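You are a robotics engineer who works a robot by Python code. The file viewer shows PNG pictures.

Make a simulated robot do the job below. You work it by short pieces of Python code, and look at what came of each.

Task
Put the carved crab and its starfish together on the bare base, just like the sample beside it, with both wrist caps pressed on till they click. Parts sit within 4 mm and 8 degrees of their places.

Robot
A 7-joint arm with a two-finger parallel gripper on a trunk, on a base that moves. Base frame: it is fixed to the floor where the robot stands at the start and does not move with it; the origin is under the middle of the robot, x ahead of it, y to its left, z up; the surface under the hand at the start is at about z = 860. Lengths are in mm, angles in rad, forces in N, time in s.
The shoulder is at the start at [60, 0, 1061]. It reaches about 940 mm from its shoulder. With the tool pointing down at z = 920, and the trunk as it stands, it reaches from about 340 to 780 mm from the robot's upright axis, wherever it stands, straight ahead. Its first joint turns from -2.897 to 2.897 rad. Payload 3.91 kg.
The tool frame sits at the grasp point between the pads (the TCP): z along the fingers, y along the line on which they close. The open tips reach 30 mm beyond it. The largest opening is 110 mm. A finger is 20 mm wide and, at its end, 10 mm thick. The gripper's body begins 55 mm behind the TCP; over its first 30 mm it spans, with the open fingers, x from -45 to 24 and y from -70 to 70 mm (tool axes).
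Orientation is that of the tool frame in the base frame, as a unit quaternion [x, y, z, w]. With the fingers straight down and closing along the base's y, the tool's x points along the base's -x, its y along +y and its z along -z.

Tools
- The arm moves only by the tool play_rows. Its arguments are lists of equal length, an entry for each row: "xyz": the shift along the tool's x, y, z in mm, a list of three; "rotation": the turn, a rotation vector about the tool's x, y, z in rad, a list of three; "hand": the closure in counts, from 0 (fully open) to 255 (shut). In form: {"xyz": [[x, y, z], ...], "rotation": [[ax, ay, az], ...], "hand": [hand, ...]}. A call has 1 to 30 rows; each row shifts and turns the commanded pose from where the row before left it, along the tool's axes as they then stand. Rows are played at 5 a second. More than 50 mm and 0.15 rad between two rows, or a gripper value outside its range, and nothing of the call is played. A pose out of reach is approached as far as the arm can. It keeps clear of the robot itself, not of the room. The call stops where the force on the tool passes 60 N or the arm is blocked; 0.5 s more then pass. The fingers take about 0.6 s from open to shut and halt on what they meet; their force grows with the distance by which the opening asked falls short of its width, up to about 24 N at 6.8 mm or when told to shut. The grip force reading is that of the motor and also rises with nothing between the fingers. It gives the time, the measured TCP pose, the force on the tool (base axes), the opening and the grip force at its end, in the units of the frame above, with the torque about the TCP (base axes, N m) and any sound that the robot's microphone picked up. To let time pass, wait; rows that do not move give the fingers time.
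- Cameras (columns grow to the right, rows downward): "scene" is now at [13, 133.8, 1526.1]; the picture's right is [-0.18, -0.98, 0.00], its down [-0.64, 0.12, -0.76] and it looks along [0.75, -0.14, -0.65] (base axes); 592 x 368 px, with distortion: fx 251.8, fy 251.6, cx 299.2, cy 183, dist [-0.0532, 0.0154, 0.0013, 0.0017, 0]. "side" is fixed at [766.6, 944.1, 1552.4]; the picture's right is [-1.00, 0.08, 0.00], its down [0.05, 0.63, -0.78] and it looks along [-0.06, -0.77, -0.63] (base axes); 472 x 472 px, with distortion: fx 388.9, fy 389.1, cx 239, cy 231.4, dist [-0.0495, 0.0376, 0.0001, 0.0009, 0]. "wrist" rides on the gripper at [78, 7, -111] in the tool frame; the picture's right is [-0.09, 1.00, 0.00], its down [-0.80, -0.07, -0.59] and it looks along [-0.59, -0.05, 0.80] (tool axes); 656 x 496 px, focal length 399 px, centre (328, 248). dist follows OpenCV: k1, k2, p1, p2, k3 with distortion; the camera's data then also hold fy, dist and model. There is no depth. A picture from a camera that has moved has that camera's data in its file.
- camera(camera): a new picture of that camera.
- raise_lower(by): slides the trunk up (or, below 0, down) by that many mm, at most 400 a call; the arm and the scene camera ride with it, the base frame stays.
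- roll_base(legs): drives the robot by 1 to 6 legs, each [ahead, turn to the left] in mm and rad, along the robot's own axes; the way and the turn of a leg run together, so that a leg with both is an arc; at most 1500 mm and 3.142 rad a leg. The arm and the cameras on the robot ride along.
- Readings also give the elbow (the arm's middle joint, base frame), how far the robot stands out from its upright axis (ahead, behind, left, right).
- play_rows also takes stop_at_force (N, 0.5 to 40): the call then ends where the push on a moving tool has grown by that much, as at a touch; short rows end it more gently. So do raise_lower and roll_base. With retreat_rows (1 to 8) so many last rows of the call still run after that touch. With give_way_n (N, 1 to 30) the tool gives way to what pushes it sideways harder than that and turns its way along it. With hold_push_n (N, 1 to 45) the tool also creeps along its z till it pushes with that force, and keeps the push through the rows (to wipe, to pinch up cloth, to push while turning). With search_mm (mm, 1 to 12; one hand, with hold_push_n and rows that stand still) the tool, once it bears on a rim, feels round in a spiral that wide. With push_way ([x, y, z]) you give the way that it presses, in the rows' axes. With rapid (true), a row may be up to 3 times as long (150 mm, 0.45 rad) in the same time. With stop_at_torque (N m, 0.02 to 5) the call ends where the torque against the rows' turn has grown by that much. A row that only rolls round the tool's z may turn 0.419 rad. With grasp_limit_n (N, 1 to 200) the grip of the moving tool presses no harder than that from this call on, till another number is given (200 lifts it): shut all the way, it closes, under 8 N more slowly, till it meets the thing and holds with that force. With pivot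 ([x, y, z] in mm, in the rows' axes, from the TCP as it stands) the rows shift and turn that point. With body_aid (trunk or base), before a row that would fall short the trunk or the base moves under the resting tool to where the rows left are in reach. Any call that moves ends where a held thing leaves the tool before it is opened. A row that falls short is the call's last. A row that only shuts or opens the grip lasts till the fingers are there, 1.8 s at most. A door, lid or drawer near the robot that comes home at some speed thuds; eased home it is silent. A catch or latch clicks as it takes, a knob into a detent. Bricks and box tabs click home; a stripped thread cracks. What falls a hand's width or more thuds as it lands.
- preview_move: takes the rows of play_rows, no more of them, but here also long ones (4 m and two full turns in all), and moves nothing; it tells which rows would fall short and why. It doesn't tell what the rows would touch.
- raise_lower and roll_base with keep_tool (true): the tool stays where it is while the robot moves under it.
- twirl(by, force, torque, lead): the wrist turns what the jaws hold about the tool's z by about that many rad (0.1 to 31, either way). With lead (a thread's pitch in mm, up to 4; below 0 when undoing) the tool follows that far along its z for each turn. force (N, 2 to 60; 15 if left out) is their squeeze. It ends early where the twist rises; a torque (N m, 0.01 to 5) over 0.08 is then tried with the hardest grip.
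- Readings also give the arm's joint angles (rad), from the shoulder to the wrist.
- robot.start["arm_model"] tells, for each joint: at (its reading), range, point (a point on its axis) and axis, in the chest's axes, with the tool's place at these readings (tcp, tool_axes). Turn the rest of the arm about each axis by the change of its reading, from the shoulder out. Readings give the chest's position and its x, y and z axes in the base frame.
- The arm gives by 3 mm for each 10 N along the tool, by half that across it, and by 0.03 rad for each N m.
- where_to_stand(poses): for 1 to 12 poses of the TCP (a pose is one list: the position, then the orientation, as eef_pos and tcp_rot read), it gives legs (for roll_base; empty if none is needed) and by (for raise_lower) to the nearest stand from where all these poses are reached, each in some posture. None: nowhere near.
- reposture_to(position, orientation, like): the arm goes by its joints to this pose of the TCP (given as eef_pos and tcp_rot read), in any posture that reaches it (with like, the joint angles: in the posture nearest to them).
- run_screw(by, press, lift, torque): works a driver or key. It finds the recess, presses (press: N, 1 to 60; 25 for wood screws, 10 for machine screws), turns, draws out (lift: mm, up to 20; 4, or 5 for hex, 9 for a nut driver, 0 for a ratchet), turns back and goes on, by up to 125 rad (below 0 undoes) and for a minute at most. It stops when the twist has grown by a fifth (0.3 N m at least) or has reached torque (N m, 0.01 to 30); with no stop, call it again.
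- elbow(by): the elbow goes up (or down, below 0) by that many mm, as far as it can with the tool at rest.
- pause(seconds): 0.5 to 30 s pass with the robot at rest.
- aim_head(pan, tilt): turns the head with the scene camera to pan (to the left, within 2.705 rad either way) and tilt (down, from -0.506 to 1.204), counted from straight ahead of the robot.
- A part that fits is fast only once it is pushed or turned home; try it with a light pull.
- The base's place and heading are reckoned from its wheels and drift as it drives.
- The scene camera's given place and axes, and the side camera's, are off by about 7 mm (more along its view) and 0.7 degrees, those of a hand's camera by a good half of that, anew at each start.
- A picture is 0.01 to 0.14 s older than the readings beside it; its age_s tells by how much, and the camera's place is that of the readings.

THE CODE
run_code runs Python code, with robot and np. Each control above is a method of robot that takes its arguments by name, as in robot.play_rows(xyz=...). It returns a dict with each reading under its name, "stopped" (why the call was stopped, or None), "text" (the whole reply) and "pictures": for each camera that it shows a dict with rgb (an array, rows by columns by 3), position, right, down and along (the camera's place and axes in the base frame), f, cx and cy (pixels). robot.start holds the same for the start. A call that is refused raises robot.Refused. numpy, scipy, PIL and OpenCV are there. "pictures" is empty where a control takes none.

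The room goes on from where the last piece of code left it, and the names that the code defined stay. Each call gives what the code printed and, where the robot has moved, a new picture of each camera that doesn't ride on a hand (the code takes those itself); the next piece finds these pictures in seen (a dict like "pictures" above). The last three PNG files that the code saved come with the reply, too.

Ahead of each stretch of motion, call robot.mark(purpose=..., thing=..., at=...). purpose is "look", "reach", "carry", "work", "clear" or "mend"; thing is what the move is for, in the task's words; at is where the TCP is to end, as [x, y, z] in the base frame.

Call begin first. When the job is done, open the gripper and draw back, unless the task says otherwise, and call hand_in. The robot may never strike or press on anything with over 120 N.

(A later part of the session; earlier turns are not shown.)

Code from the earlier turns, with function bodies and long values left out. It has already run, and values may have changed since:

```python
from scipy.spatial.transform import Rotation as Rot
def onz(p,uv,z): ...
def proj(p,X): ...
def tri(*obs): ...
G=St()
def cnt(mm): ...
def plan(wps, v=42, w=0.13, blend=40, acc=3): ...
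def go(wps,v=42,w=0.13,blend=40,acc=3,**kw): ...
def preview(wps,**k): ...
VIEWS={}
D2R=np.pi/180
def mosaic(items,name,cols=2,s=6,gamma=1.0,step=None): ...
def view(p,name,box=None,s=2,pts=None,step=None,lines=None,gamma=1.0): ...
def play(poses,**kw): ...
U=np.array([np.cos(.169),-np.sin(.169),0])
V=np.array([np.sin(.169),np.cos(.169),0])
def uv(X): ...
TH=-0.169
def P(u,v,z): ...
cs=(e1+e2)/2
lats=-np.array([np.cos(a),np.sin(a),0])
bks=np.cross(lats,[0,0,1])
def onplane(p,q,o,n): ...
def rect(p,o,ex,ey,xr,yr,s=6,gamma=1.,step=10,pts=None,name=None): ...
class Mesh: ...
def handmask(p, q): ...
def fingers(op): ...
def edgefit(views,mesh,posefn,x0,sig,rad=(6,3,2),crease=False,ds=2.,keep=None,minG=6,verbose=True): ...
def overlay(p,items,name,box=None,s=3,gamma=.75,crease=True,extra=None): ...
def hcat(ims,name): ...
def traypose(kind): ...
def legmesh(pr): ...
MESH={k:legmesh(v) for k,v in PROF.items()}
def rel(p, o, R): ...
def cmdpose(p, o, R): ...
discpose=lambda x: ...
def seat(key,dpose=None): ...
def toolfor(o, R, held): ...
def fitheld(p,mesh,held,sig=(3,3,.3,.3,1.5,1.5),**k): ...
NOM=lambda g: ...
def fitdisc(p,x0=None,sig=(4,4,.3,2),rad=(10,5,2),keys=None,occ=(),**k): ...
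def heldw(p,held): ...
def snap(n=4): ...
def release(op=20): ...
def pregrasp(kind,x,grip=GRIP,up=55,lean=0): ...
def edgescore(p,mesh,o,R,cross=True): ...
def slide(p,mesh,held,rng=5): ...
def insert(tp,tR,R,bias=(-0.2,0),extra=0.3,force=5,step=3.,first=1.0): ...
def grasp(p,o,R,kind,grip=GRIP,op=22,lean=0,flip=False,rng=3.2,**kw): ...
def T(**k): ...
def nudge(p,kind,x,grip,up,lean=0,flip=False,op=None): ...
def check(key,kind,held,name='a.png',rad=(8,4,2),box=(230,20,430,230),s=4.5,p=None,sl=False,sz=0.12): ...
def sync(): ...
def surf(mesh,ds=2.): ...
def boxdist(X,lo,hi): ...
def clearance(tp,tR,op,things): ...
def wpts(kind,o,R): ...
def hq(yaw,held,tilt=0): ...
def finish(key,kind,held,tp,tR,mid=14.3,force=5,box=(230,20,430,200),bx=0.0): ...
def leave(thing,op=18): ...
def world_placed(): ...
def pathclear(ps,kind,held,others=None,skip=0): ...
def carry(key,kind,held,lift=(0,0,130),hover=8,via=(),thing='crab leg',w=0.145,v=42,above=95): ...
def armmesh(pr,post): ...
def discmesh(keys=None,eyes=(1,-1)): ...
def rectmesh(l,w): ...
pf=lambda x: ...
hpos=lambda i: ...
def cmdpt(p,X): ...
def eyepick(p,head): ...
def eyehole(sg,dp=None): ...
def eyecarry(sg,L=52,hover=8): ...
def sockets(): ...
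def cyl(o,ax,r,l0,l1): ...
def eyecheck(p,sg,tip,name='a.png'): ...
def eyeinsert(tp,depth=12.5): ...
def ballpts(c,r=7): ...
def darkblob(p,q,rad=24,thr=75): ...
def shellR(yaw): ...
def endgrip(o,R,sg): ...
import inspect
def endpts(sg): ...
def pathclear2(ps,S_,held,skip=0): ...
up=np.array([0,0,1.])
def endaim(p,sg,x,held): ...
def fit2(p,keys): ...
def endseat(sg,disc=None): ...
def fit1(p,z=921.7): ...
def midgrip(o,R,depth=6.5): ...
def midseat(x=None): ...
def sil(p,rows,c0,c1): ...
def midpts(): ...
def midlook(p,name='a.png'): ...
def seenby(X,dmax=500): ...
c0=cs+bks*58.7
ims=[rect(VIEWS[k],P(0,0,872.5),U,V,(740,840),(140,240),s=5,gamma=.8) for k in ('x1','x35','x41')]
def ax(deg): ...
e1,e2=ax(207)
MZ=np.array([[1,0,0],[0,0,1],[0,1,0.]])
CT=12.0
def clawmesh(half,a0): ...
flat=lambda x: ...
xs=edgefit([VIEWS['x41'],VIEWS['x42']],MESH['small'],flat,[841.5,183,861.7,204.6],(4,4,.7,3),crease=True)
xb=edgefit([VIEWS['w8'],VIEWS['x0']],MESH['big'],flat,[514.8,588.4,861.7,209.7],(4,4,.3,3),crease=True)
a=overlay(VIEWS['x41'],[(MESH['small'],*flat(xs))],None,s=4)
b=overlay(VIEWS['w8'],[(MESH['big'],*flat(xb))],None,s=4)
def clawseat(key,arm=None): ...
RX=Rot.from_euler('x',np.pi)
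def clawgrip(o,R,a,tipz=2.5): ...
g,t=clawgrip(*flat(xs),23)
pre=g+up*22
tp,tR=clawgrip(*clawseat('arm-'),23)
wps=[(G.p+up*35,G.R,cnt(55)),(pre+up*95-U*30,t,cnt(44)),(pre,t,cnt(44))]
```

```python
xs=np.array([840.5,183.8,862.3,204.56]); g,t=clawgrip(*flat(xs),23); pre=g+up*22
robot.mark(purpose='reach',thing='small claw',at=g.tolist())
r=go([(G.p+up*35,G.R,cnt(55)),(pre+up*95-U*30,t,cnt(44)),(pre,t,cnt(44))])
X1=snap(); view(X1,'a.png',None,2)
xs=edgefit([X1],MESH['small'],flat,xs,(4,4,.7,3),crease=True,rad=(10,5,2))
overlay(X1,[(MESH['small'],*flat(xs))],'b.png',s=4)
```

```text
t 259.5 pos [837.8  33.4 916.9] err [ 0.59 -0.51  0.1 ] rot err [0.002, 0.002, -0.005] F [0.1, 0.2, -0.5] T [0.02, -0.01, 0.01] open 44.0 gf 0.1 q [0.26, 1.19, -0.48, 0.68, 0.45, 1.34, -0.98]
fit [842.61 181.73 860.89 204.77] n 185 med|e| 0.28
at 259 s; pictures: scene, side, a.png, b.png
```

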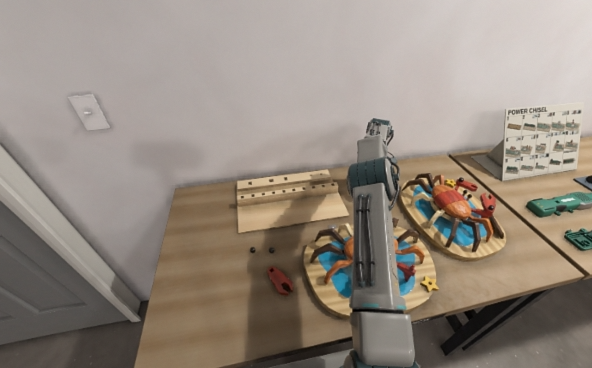

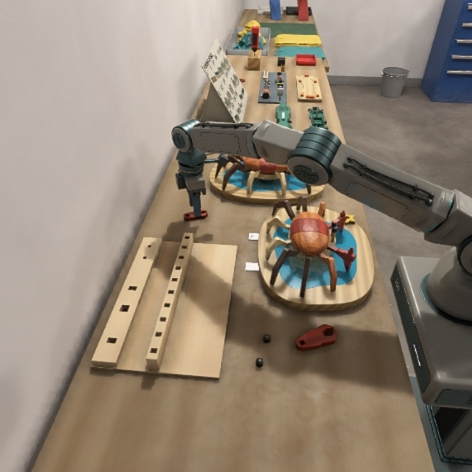

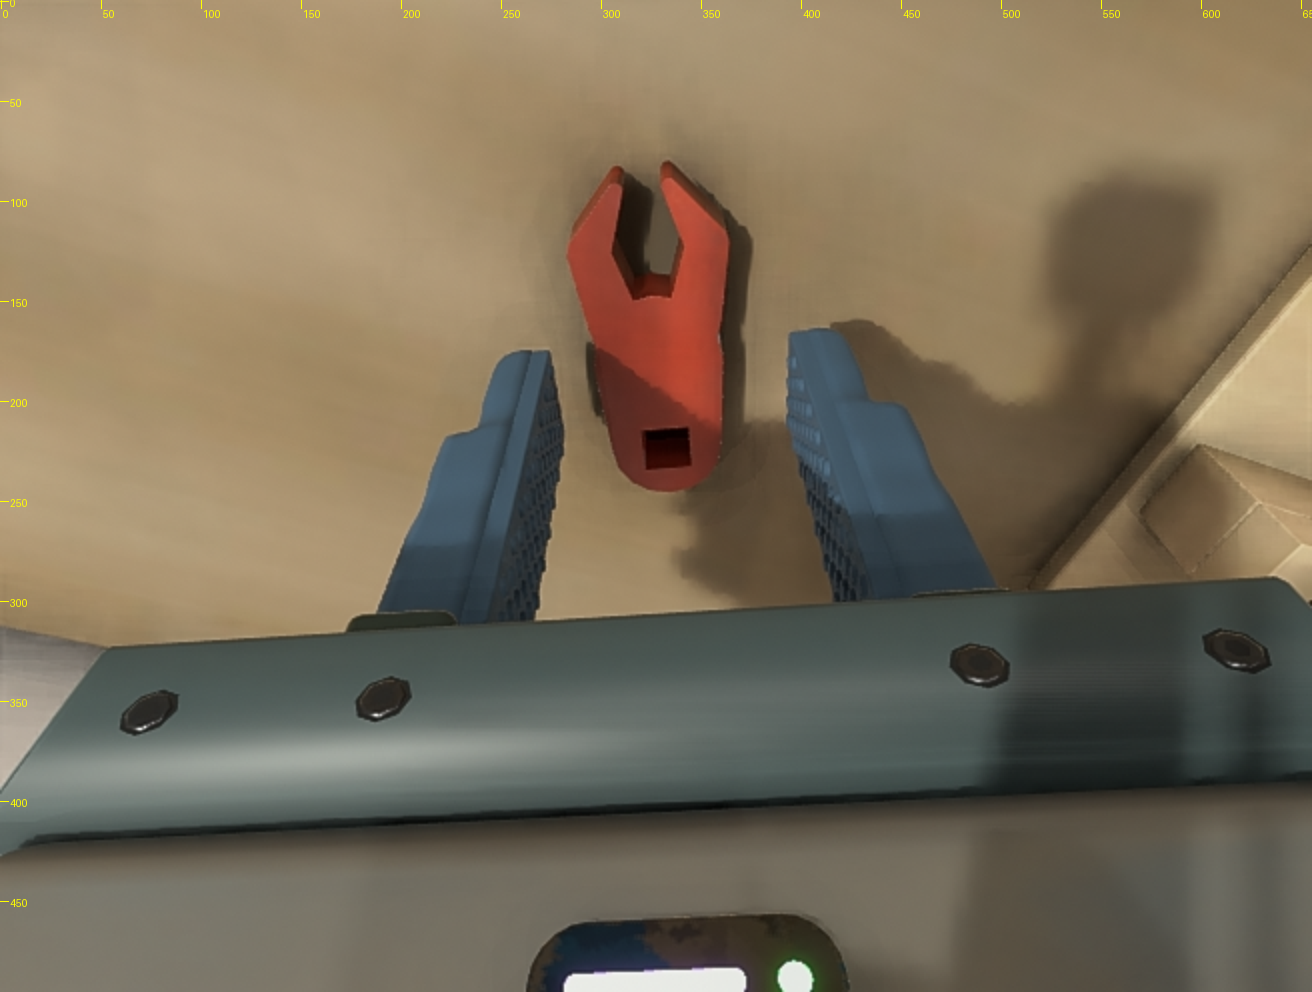

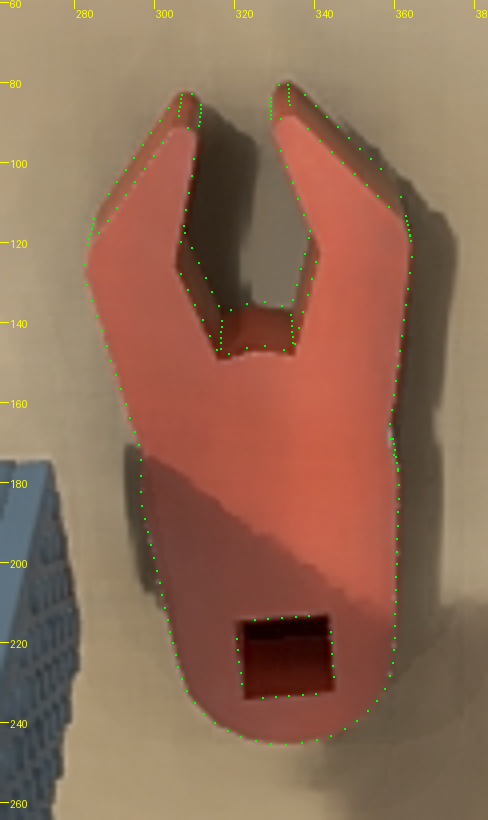

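```python
xs=edgefit([X1],MESH['small'],flat,np.r_[xs[:2],861.3,xs[3]],(4,4,.001,3),crease=True,rad=(3,2))
o,R=cmdpose(X1,*flat(xs)); g,t=clawgrip(o,R,23,tipz=3.5); print(uv(g),uv(G.p))
r=go([(g+up*12,t,cnt(40)),(g,t,cnt(40))],v=9,acc=2,stop_at_force=6)
X2=snap(); x2=edgefit([X2],MESH['small'],flat,xs,(4,4,.3,3),crease=True,rad=(8,4,2)); h=rel(X2,*flat(x2)); print(h[0],(h[1]*RX).as_rotvec()/D2R)
```

```text
fit [842.47 181.68 861.3  204.77] n 185 med|e| 0.32
[821.39 172.11 894.55] [819.58 174.24 916.8 ]
t 261.0 pos [839.4  30.2 895.7] err [ 0.76 -1.31  1.15] rot err [0.002, 0.004, -0.003] F [-0.1, 0.7, -0.3] T [-0.01, 0.02, -0.02] open 41.1 gf 0.1 q [0.26, 1.24, -0.47, 0.65, 0.45, 1.32, -0.98]
fit [841.83 182.04 861.52 204.84] n 174 med|e| 0.31
[-22.03   1.07  34.06] [ 0.1  -0.08  0.01]
at 261 s; pictures: scene, side
```

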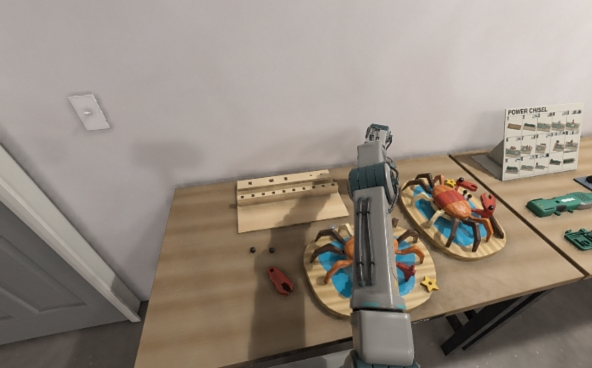

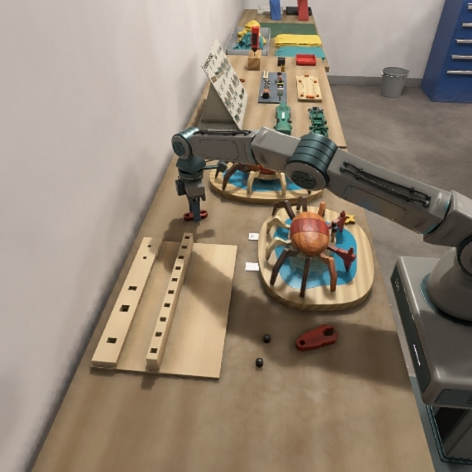

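```python
r=play([(G.p,G.R,cnt(32)),(G.p,G.R,255)])
X2=snap(); held=fitheld(X2,MESH['small'],(np.array([-22,0,h[0][2]]),RX),sig=(3,2,.5,.5,.5,2),rad=(6,3,2)); print(held[0],(held[1]*RX).as_rotvec()/D2R)
overlay(X2,[(MESH['small'],*heldw(X2,held))],'a.png',s=4)
tp,tR=toolfor(*clawseat('arm-'),held); G.wd=28
wps=[(G.p+up*135,G.R,255),(tp+up*70,tR,255),(tp+up*25,tR,255)]
print(pathclear2(plan(wps),surf(MESH['small']),held))
```

```text
t 262.0 pos [839.1  30.5 895.5] err [ 0.46 -1.01  0.95] rot err [-0.003, -0.005, -0.005] F [0.2, 0.0, -0.9] T [0.02, -0.06, -0.01] open 26.6 gf 24.3 q [0.26, 1.23, -0.46, 0.67, 0.45, 1.3, -0.99]
   > mean force: [0.33, 0.04, -0.38]
fit [ 0.19  0.21 -0.43 -0.05  0.43 -0.15] n 171 med|e| 0.39
[-21.81   0.21  33.63] [-0.05  0.43 -0.15]
[(188.0, 202.1, 133), (188.4, 202.7, 149), (193.6, 206.8, 178), (194.9, 210.2, 200), (176.1, 194.1, 196), (139.7, 161.0, 176), (106.4, 129.9, 166), (75.4, 99.1, 150), (47.1, 68.1, 133), (39.3, 45.3, 128), (40.3, 44.0, 129), (44.3, 48.1, 129), (48.4, 48.6, 130), (49.9, 52.4, 131), (50.7, 51.7, 124), (27.6, 32.6, 100), (14.5, 20.3, 87)]
at 262 s; pictures: scene, side, a.png
```

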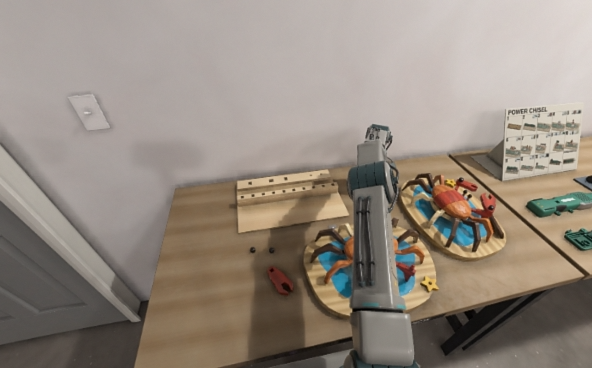

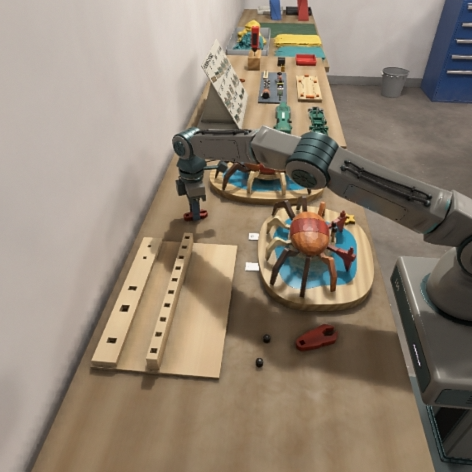

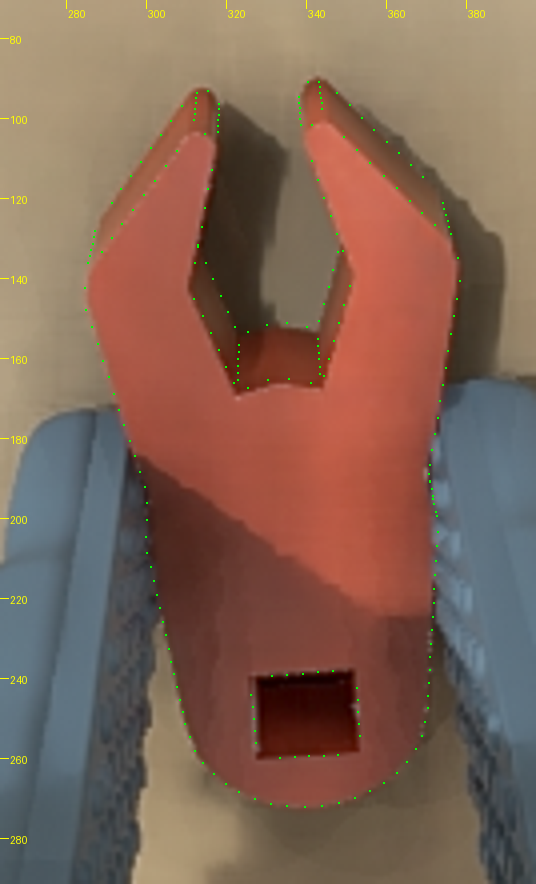

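```python
held=(held[0],Rot.from_rotvec(np.array([0,0.2,-0.15])*D2R)*RX); tp,tR=toolfor(*clawseat('arm-'),held)
robot.mark(purpose='carry',thing='small claw',at=tp.tolist())
st=tp+U*38-V*8+up*36
wps=[(G.p+up*130,G.R,255),(st+U*70+up*22,tR,255),(st,tR,255)]
print(pathclear2(plan(wps),surf(MESH['small']),held))
r=go(wps)
X3=snap(); view(X3,'a.png',None,2)
overlay(X3,[(MESH['arm'],*seat('arm-'))],'b.png',s=4)
```

```text
[(188.0, 202.1, 133), (188.3, 202.6, 148), (193.2, 206.4, 175), (194.7, 209.8, 197), (181.2, 198.8, 196), (153.8, 174.1, 179), (127.3, 149.5, 166), (102.6, 126.6, 160), (79.4, 100.8, 150), (56.6, 76.2, 134), (38.8, 53.0, 123), (31.7, 36.4, 120), (31.7, 35.2, 120), (32.1, 42.3, 121), (30.6, 36.5, 118), (27.1, 28.0, 110), (23.7, 26.7, 102), (23.4, 27.9, 98)]
t 266.1 pos [ 464.4  160.4 1006.9] err [-2.09 -1.62 -0.41] rot err [-0.001, 0.002, -0.001] F [0.0, 0.2, 0.0] T [-0.02, 0.01, 0.01] open 26.6 gf 24.2 q [-0.36, 0.18, -1.12, 2.29, 0.23, 0.78, -0.03]
at 266 s; pictures: scene, side, a.png, b.png
```

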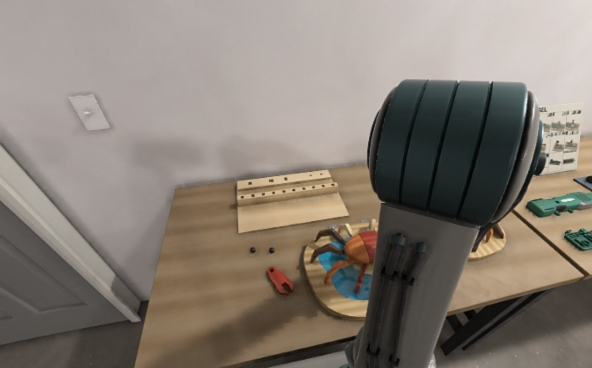

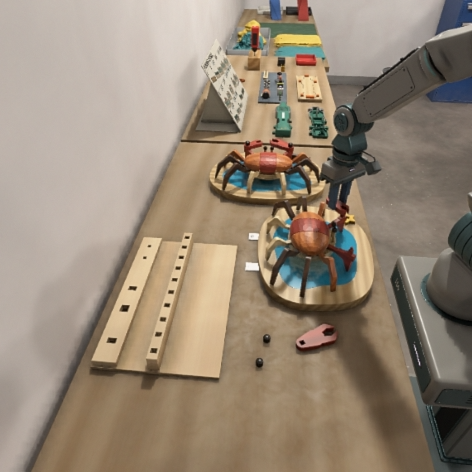

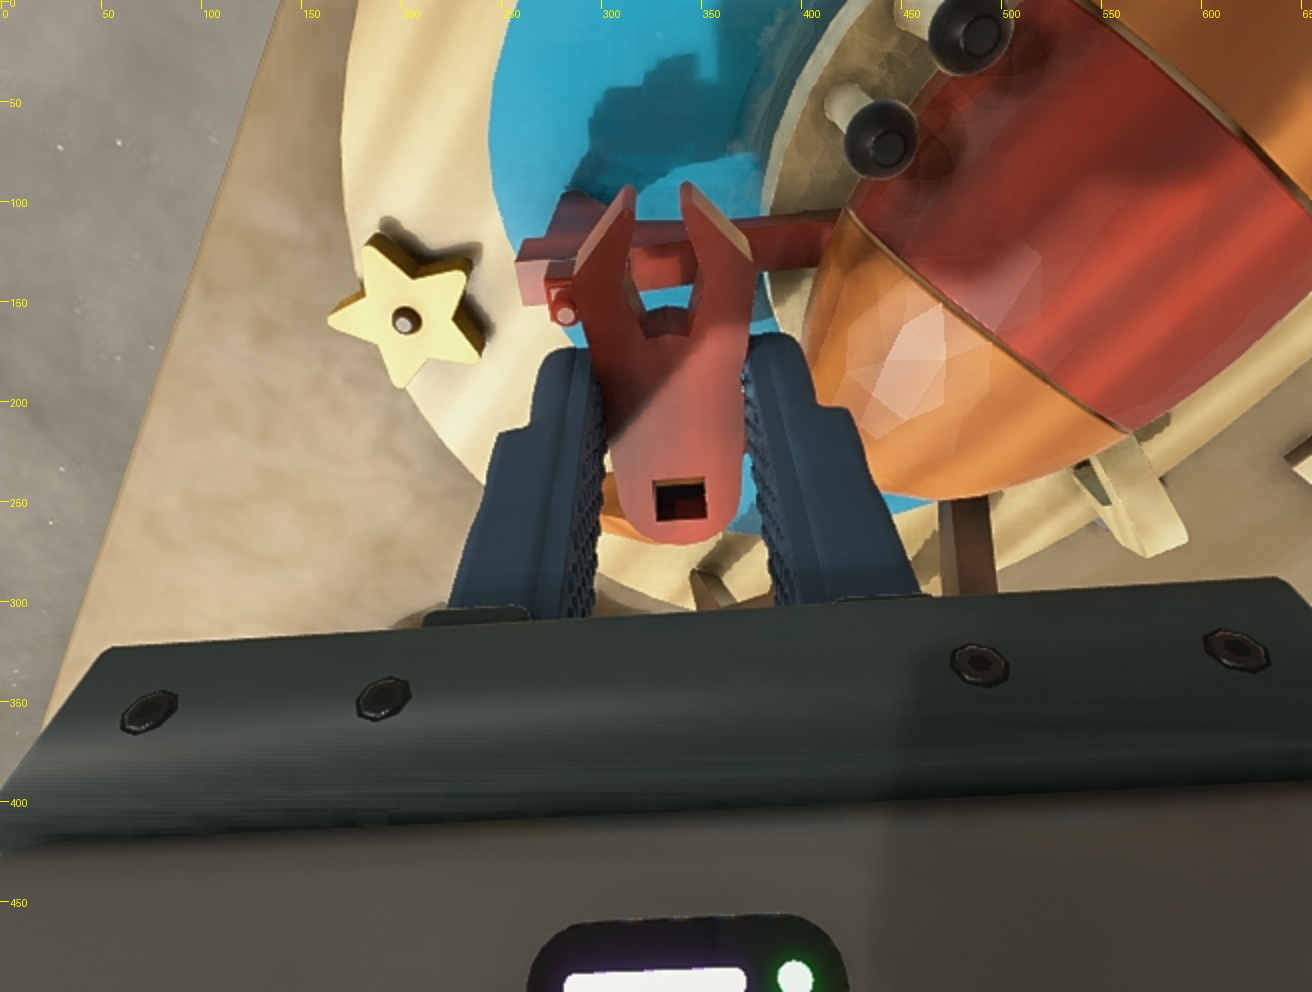

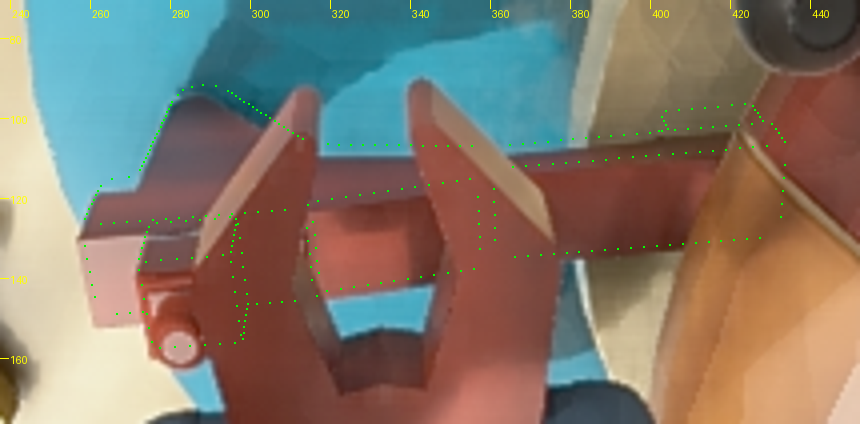

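```python
def armpose(key,x):
    o,R=seat(key); c=o+R.apply([68,0,25.8]); Rn=R*Rot.from_rotvec(np.array([x[4],0,x[3]])*D2R)
    return c+R.apply(x[:3])-Rn.apply([68,0,25.8]),Rn
def fitarm(p,key,occ=(),x0=None,sig=(3,3,.3,1.5,1.),rad=(6,3,2)):
    x0=np.zeros(5) if x0 is None else np.array(x0,float); o,R=armpose(key,x0)
    def keep(Xs):
        kk=(Xs[:,0]>22)&~((Xs[:,2]>26.5)); Wd=R.apply(Xs)+o
        for m,oo,RR in occ:
            for dd in ((1,0,0),(-1,0,0),(0,1,0),(0,-1,0)):
                kk&=~m.hit(RR.inv().apply(p['position']-oo),RR.inv().apply(Wd+np.array(dd)*2-oo))
        return kk
    return edgefit([p],MESH['arm'],lambda x:armpose(key,x),x0,sig,rad=rad,ds=1.2,keep=keep,crease=True)
occ=[(MESH['small'],*heldw(X3,held))]
xa=fitarm(X3,'arm-',occ); o,R=armpose('arm-',xa)
pins=[o+R.apply([68+2.2*np.cos(a),2.2*np.sin(a),45]) for a in np.arange(8)*np.pi/4]+[o+R.apply([68+sx*5,sy*5,z]) for sx in (-1,1) for sy in (-1,1) for z in (25.8,35.8)]
overlay(X3,[(MESH['arm'],o,R)],'a.png',box=(245,85,335,175),s=11,extra=proj(X3,np.array(pins)))
print(R.inv().apply(onz(X3,(282.2,157),o[2]+45)-o))
h2=fitheld(X3,MESH['small'],held,sig=(1,1,.3,.5,.5,1),rad=(3,2))
```

```text
fit [ 0.84  1.51 -0.02  0.74  0.24] n 108 med|e| 0.16
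[68.06  0.16 45.  ]
fit [-0.02 -0.15  0.15  0.05  0.33  0.17] n 176 med|e| 0.38
at 266 s; pictures: a.png
```

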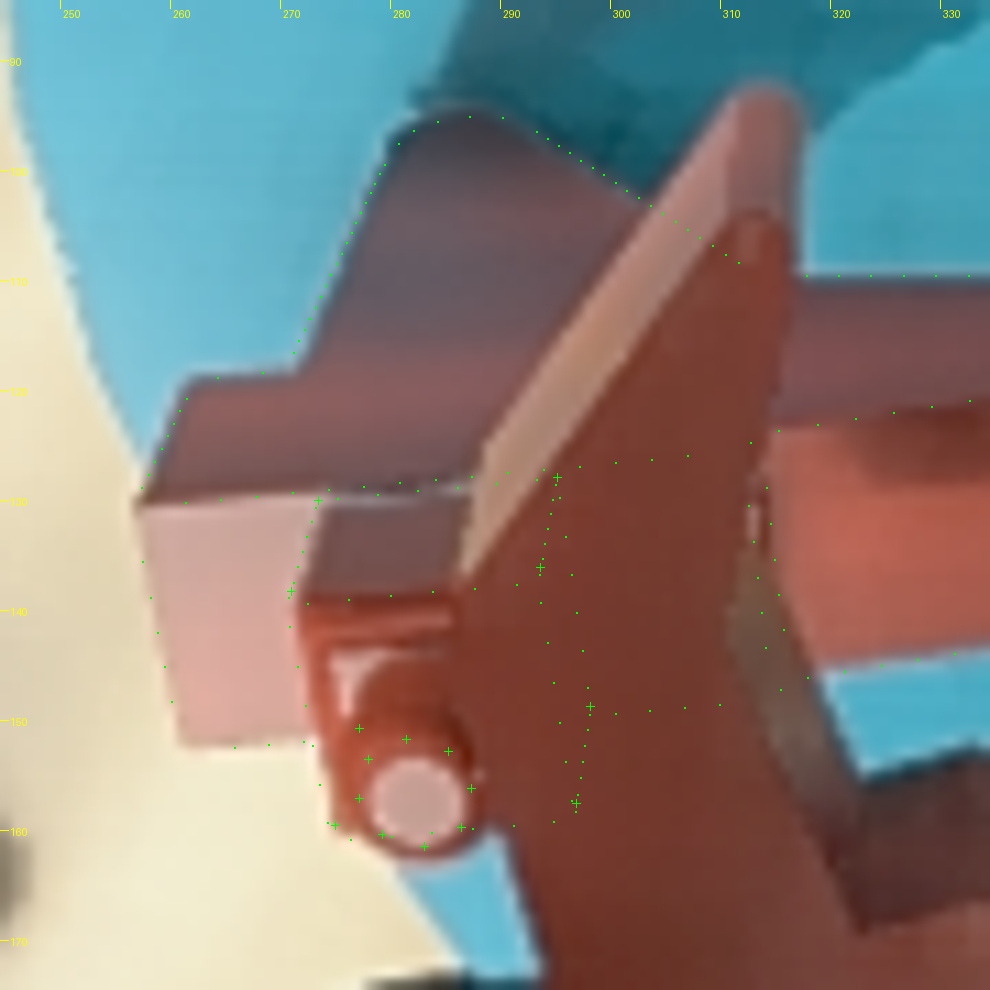

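```python
held=(np.array([held[0][0],0.1,held[0][2]+0.1]),Rot.from_rotvec(np.array([0,0.3,0])*D2R)*RX)
def clawaim(p,key,kind,x0,**k):
    xa=fitarm(p,key,[(MESH[kind],*heldw(p,held))],x0,**k); so,sR=clawseat(key,armpose(key,xa)); ho,hR=heldw(p,held)
    e=sR.inv().apply(ho-so); print('held vs seat',e.round(2),((sR.inv()*hR).as_rotvec()/D2R).round(2)); return xa,e,so,sR
so,sR=clawseat('arm-',armpose('arm-',xa)); sR=Rot.from_euler('z',sR.as_euler('zyx')[0])
tp,tR=toolfor(so,sR,held)
r=go([(tp+up*30+U*8,tR,255),(tp+up*23,tR,255)],v=16,acc=2)
X4=snap(); xa,e,so,sR=clawaim(X4,'arm-','small',xa)
overlay(X4,[(MESH['arm'],*armpose('arm-',xa))],'a.png',box=(220,80,500,310),s=4.5)
```

```text
t 267.5 pos [429.5 173.9 994.7] err [-0.67 -0.61  0.36] rot err [-0.003, 0.002, 0.003] F [0.5, -0.2, -1.1] T [0.0, 0.03, 0.03] open 26.6 gf 23.8 q [-0.4, 0.09, -1.17, 2.39, 0.12, 0.71, 0.0]
fit [ 1.26  1.24 -0.03  1.08  0.93] n 19 med|e| 0.14
held vs seat [-1.67  1.6  23.09] [ 0.13 -0.95 -0.19]
at 268 s; pictures: scene, side, a.png
```

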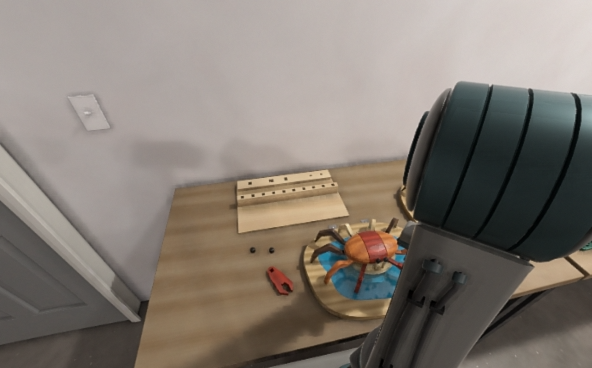

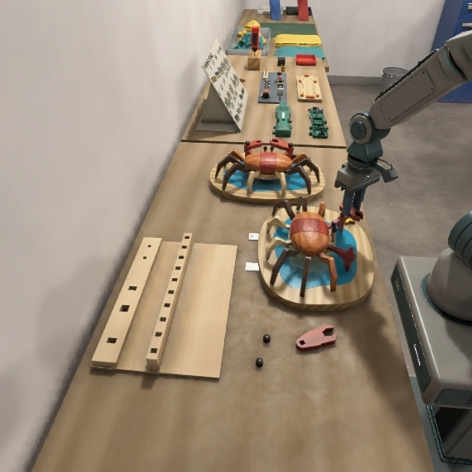

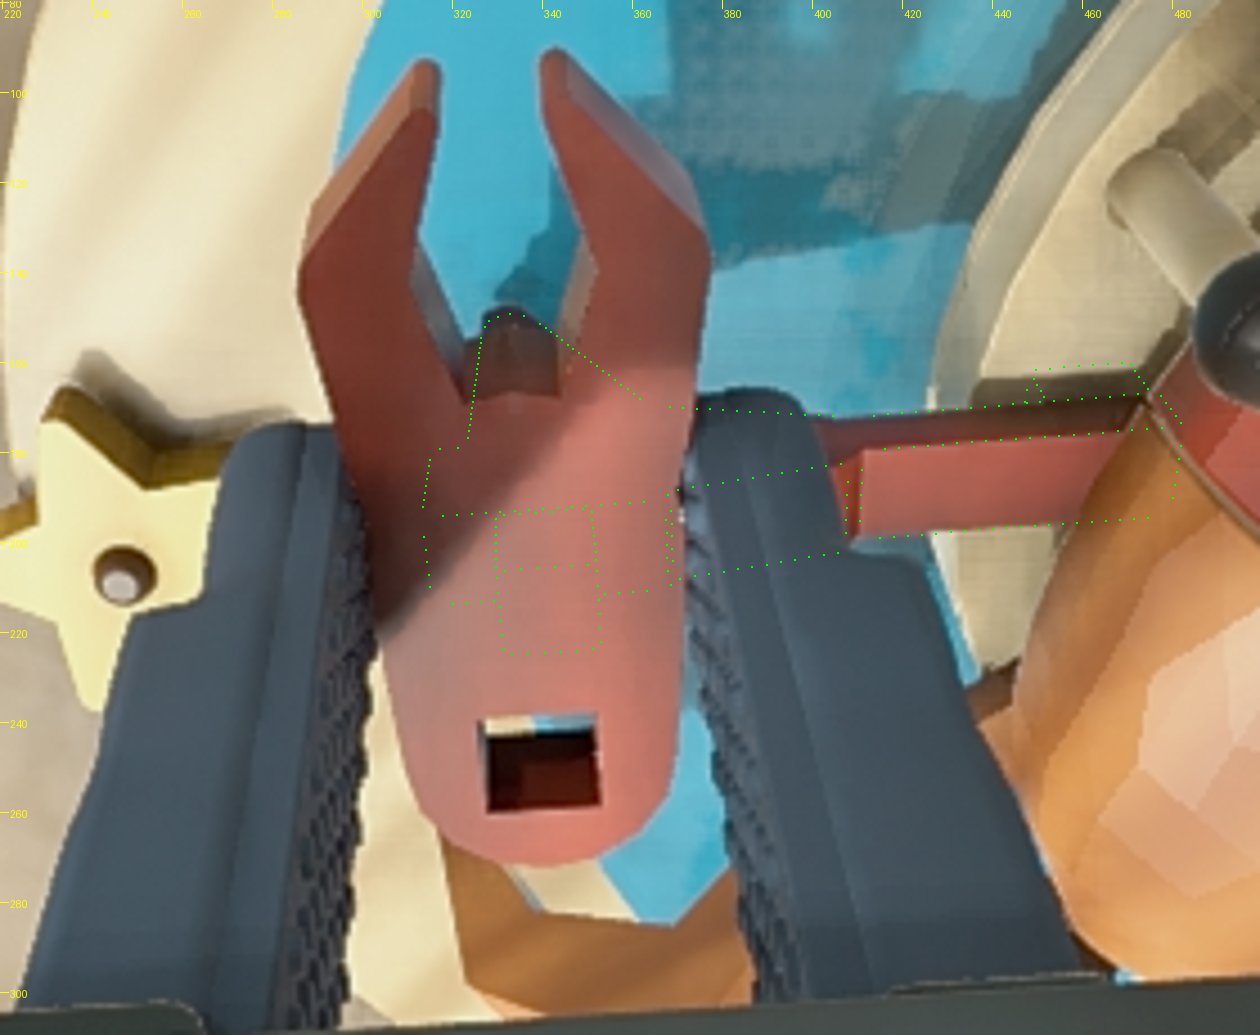

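```python
mosaic([(X3,(186,147,216,177)),(X4,(230,194,260,224)),(X3,(408,90,438,120)),(X4,(460,153,490,183)),(X3,(150,145,180,175)),(X4,(196,192,226,222))],'a.png',cols=2,s=12)
for (a,b) in [((201.3,161.8),(245.6,209.5)),((422.8,103),(474.3,168))]:
    X,e_=tri((X3,a),(X4,b)); print(uv(X),e_)
print(X3['tpa']-X3['tp'],X4['tpa']-X4['tp'])
for xx in ([0.84,1.51,0,0.74,0.24],):
    so,sR=clawseat('arm-',armpose('arm-',xx)); ho,hR=heldw(X4,held); print(sR.inv().apply(ho-so))
```

```text
[380.49 170.03 894.11] [array([-0.2,  0.1]), array([ 0.2, -0.1])]
[454.69 274.71 924.13] [array([ 0.5, -0.4]), array([-0.5,  0.4])]
[-0.24 -0.71  0.03] [-0.5  -1.29 -0.24]
[-1.13  2.01 23.08]
at 268 s; pictures: a.png
```

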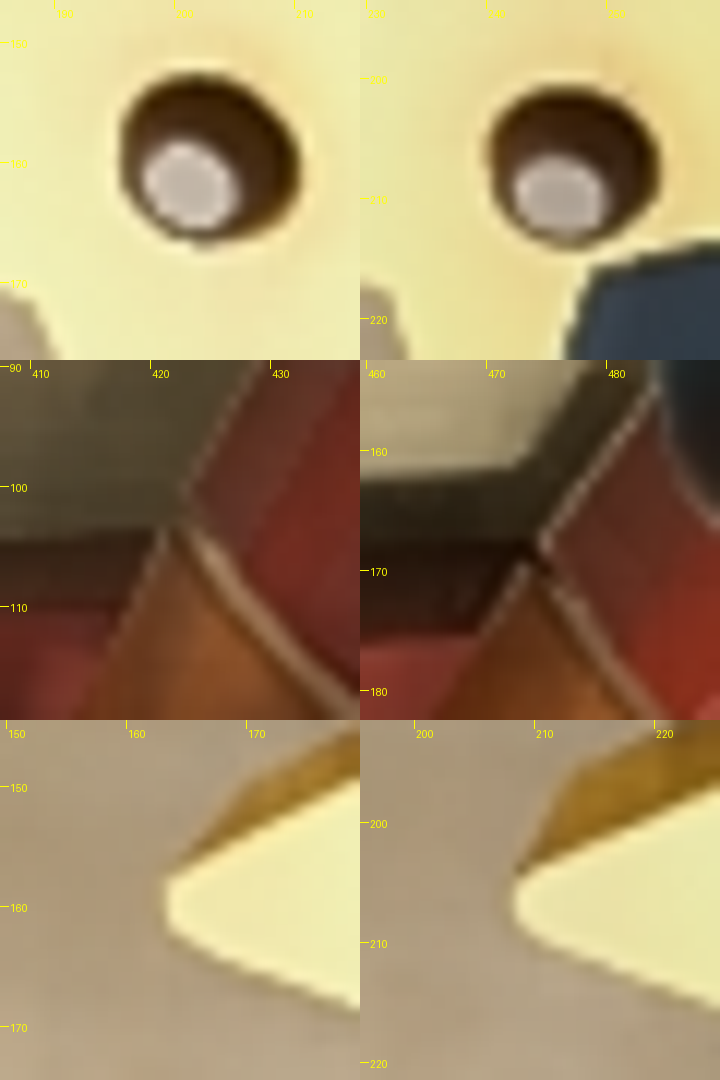

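```python
def shift(pa,pb,L,R):
    d=[R.inv().apply(onz(pb,b,z)-onz(pa,a,z)) for a,b,z in L]; print(np.round(d,2)); return np.mean(d,0)
d=shift(X3,X4,[((201.3,161.8),(246.1,209.8),900),((421.4,103.6),(473.4,169.2),930.6),((422.6,102.5),(474.2,167.6),930.6),((163.2,160),(208.2,206.8),893)],sR)
so,sR=clawseat('arm-',armpose('arm-',[0.84,1.51,0,0.74,0.24])); ho,hR=heldw(X4,held); e=sR.inv().apply(ho-so)-d; print(e)
```

```text
[[ 0.57  0.55  0.  ]
 [ 1.18  0.32  0.  ]
 [ 1.53  0.58  0.01]
 [-0.01  0.19 -0.  ]]
[-1.94  1.59 23.08]
at 268 s; pictures: none, as the robot has not moved
```

```python
pe=G.p-up*23.08+sR.apply([1.5,-1.2,0])
r=play([(pe+up*k,G.R,255) for k in [21.5,19,16,13]],stop_at_force=3)
print('left',(G.p-pe)[2])
X5=snap(); view(X5,'a.png',(300,215,380,285),12,gamma=.6)
xa,e,so,sR=clawaim(X5,'arm-','small',xa)
```

```text
t 268.7 pos [429.8 174.9 985.6] err [-0.65 -1.51  1.34] rot err [0.0, 0.003, 0.003] F [0.1, -0.7, -0.5] T [-0.01, 0.01, 0.0] open 26.6 gf 23.8 q [-0.36, 0.13, -1.15, 2.41, 0.18, 0.68, -0.06]
left 13.0
fit [ 1.23  1.14 -0.03  1.04  1.03] n 11 med|e| 0.08
held vs seat [-0.14  0.35 13.63] [ 0.14 -1.07 -0.1 ]
at 269 s; pictures: scene, side, a.png
```

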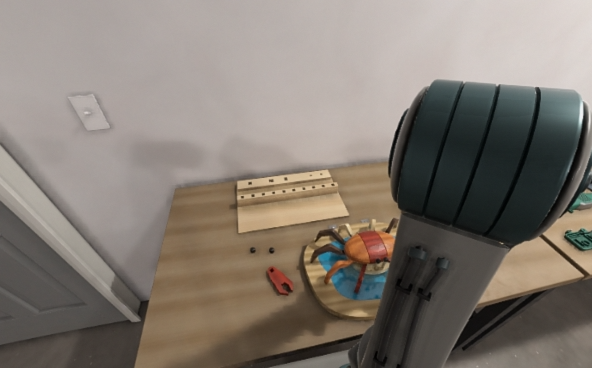

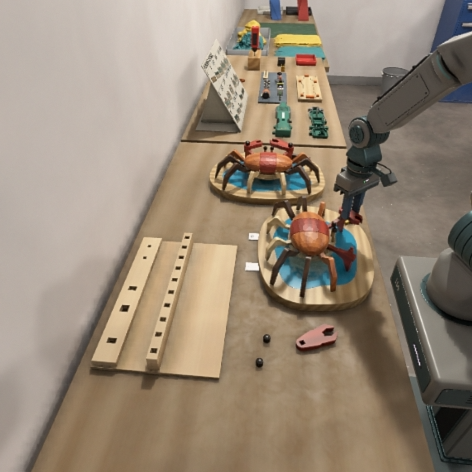

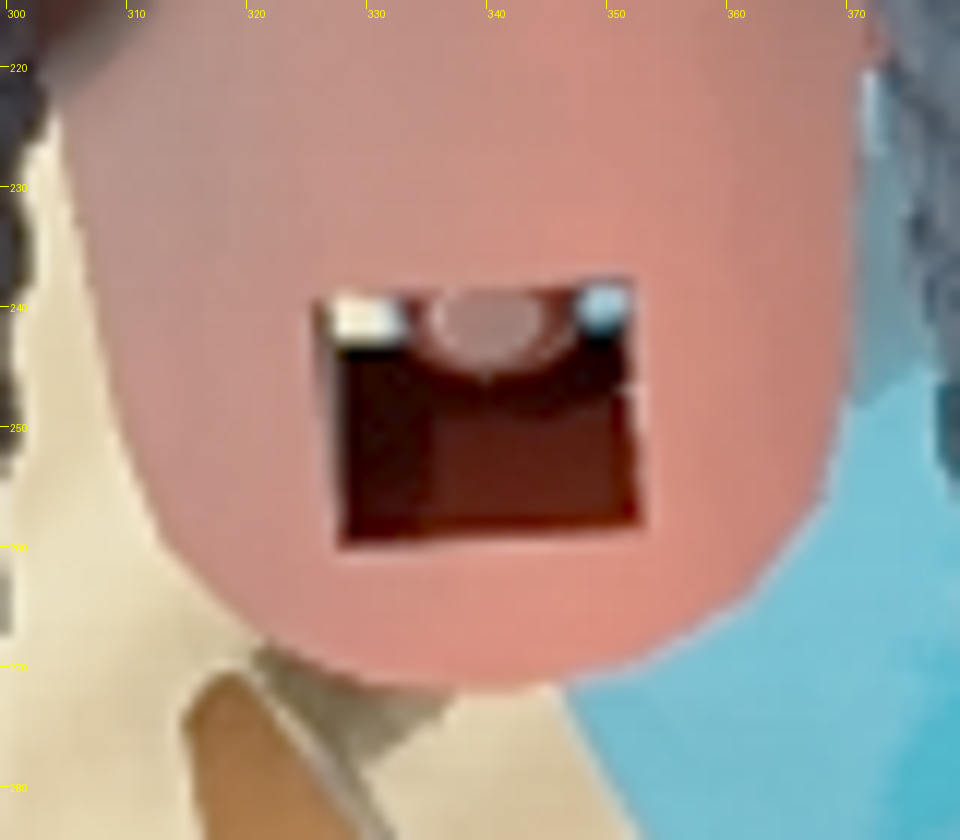

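```python
ho,hR=heldw(X5,held); print(hR.inv().apply(onz(X5,(339.8,241),so[2]+19.2)-ho))
pe=G.p-up*13.6
r=play([(pe+up*k,G.R,255) for k in [11.5,9.5,7,4.5,2,0,-1]],stop_at_force=4)
print('left',(G.p-pe)[2])
X6=snap(); view(X6,'a.png',(260,150,440,300),6,gamma=.7); ho,hR=heldw(X6,held); print(sR.inv().apply(ho-so))
```

```text
[-0.49 -0.18  5.57]
t 270.6 pos [430.6 176.6 973.3] err [0.15 0.19 0.  ] rot err [-0.001, 0.001, 0.003] F [0.3, -0.2, 0.9] T [-0.02, 0.02, -0.03] open 26.6 gf 24.4 q [-0.3, 0.18, -1.1, 2.42, 0.26, 0.65, -0.13]
   > stopped in row 7: the force on the tool changed by as much as was asked; the commanded pose now lies on the row's line, as far along as the tool got
left 2.6430308628744115
[ 0.82 -1.45  1.55]
at 271 s; pictures: scene, side, a.png
```

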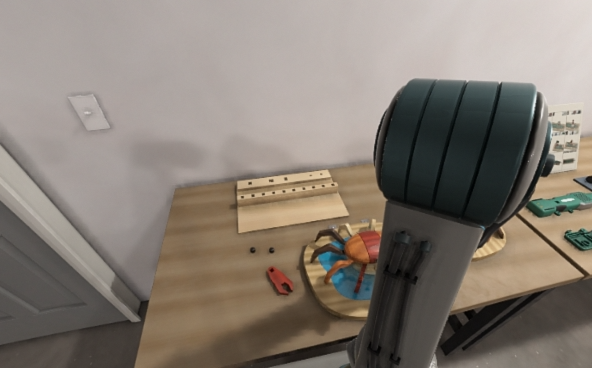

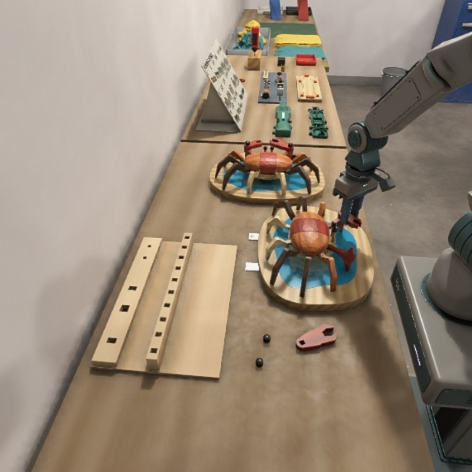

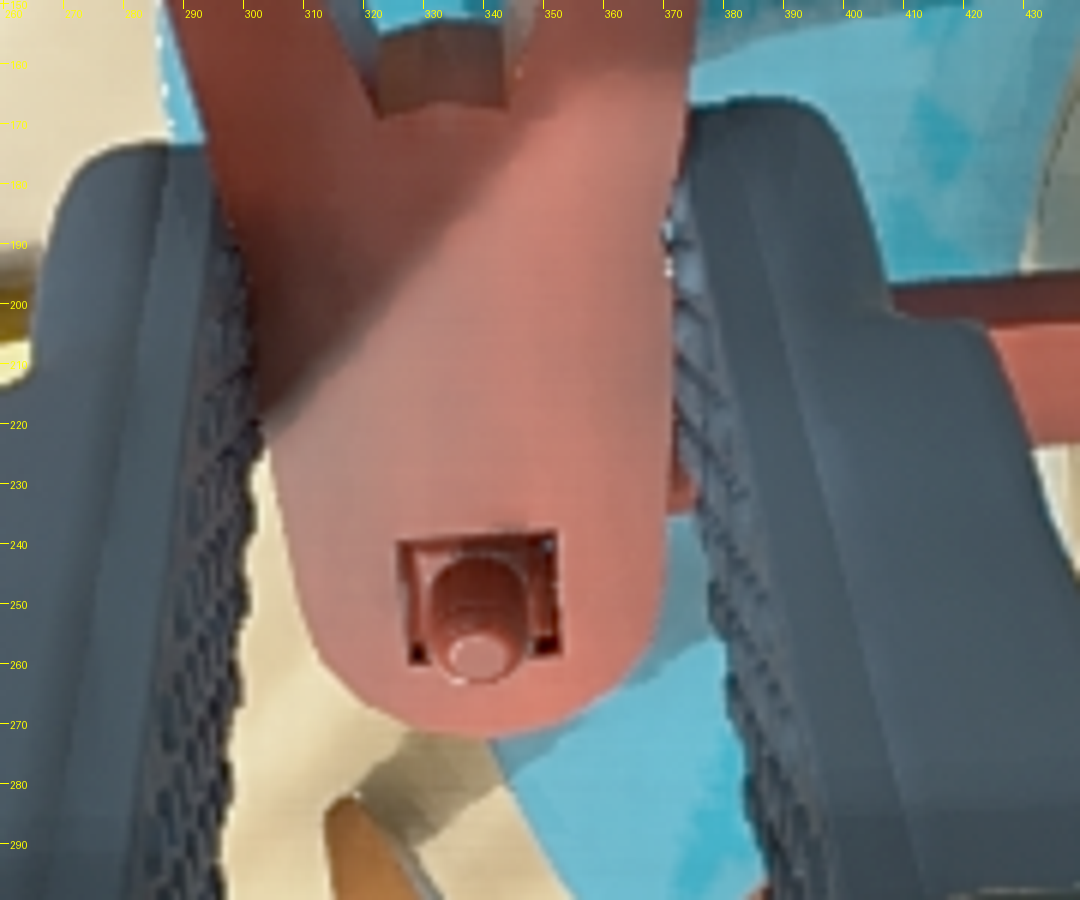

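```python
def pinh(p,px,pose):
    o,R=pose; X=onplane(p,px,o,R.apply([1,0,0])); return R.inv().apply(X-o).round(2)
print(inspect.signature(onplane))
print(pinh(X6,(339,258.7),heldw(X6,held)))
robot.mark(purpose='clear',thing='small claw',at=(G.p+[0,0,60]).tolist())
release(38); sync()
X7=snap(); view(X7,'a.png',(260,80,440,300),4.5,gamma=.7)
h2=fitheld(X7,MESH['small'],held,sig=(2,2,2,2,3,3),rad=(6,3,2))
```

```text
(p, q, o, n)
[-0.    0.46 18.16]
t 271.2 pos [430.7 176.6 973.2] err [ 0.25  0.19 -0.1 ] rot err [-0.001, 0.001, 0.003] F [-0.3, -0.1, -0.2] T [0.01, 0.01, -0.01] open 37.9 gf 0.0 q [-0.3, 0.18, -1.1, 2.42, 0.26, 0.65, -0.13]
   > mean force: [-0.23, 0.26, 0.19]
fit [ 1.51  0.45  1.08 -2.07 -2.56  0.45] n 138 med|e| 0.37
at 271 s; pictures: scene, side, a.png
```

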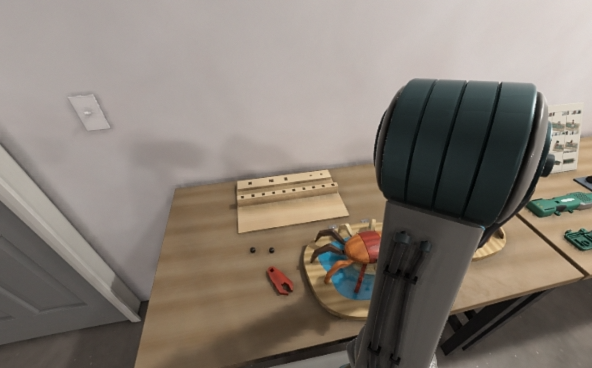

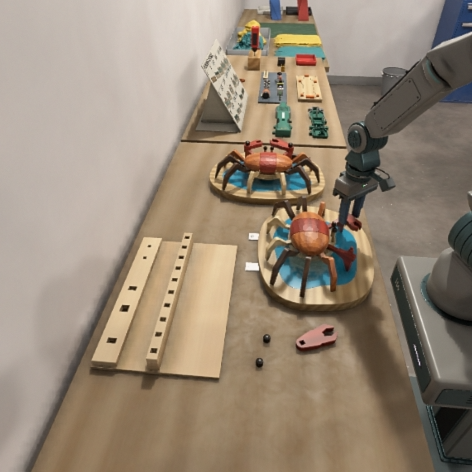

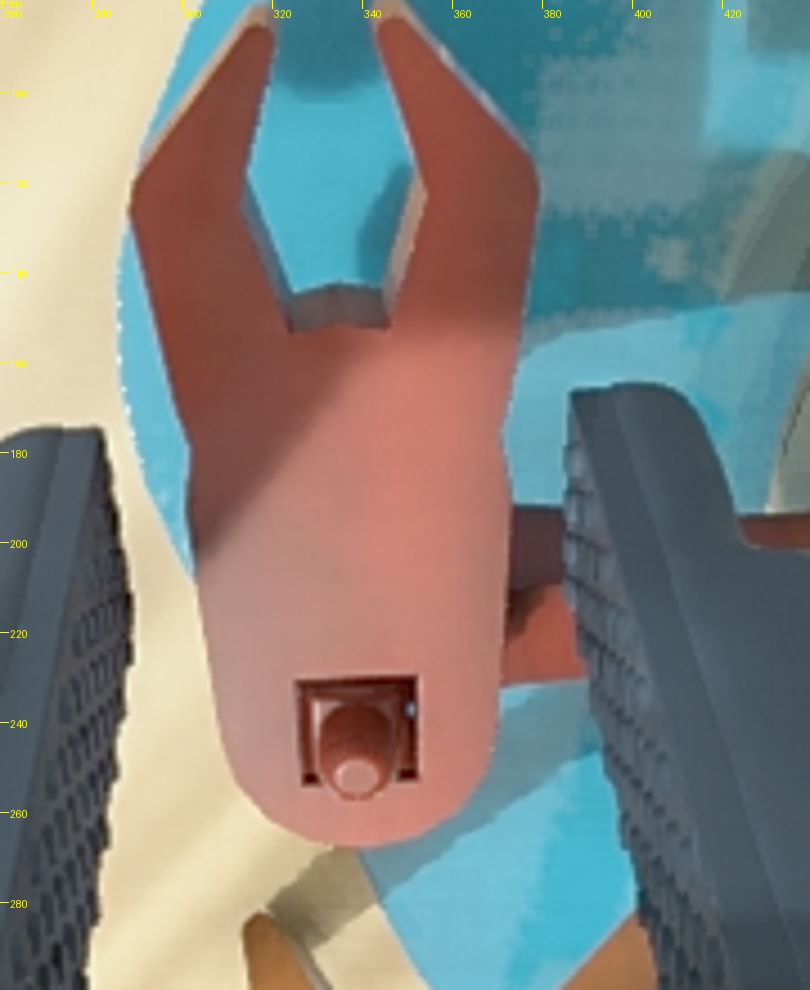

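```python
h2=fitheld(X7,MESH['small'],(held[0]+[3,0,0],Rot.from_rotvec([0,-8*D2R,0])*RX),sig=(3,3,3,4,8,3),rad=(10,6,3,2))
co,cR_=heldw(X7,h2); so0,sR0=clawseat('arm-'); print(sR0.inv().apply(co-so0),(sR0.inv()*cR_).as_rotvec()/D2R)
overlay(X7,[(MESH['small'],co,cR_)],'a.png',box=(260,60,480,300),s=4.2)
print(sR0.inv().apply(onplane(X7,(338.3,251.8),co+cR_.apply([0,0,19.2]),cR_.apply([0,0,1]))-so0), pinh(X7,(338.3,251.8),(co,cR_)))
mosaic([(X6,(360,170,490,250)),(X7,(360,170,490,250))],'b.png',cols=1,s=7,gamma=.7)
```

```text
fit [-1.3  -0.06 -0.2   0.06 -1.03  1.45] n 166 med|e| 0.26
[ 1.45 -0.19  1.59] [ 0.12  9.31 -0.58]
[ 4.03  0.27 20.63] [-0.    0.51 20.21]
at 271 s; pictures: a.png, b.png
```

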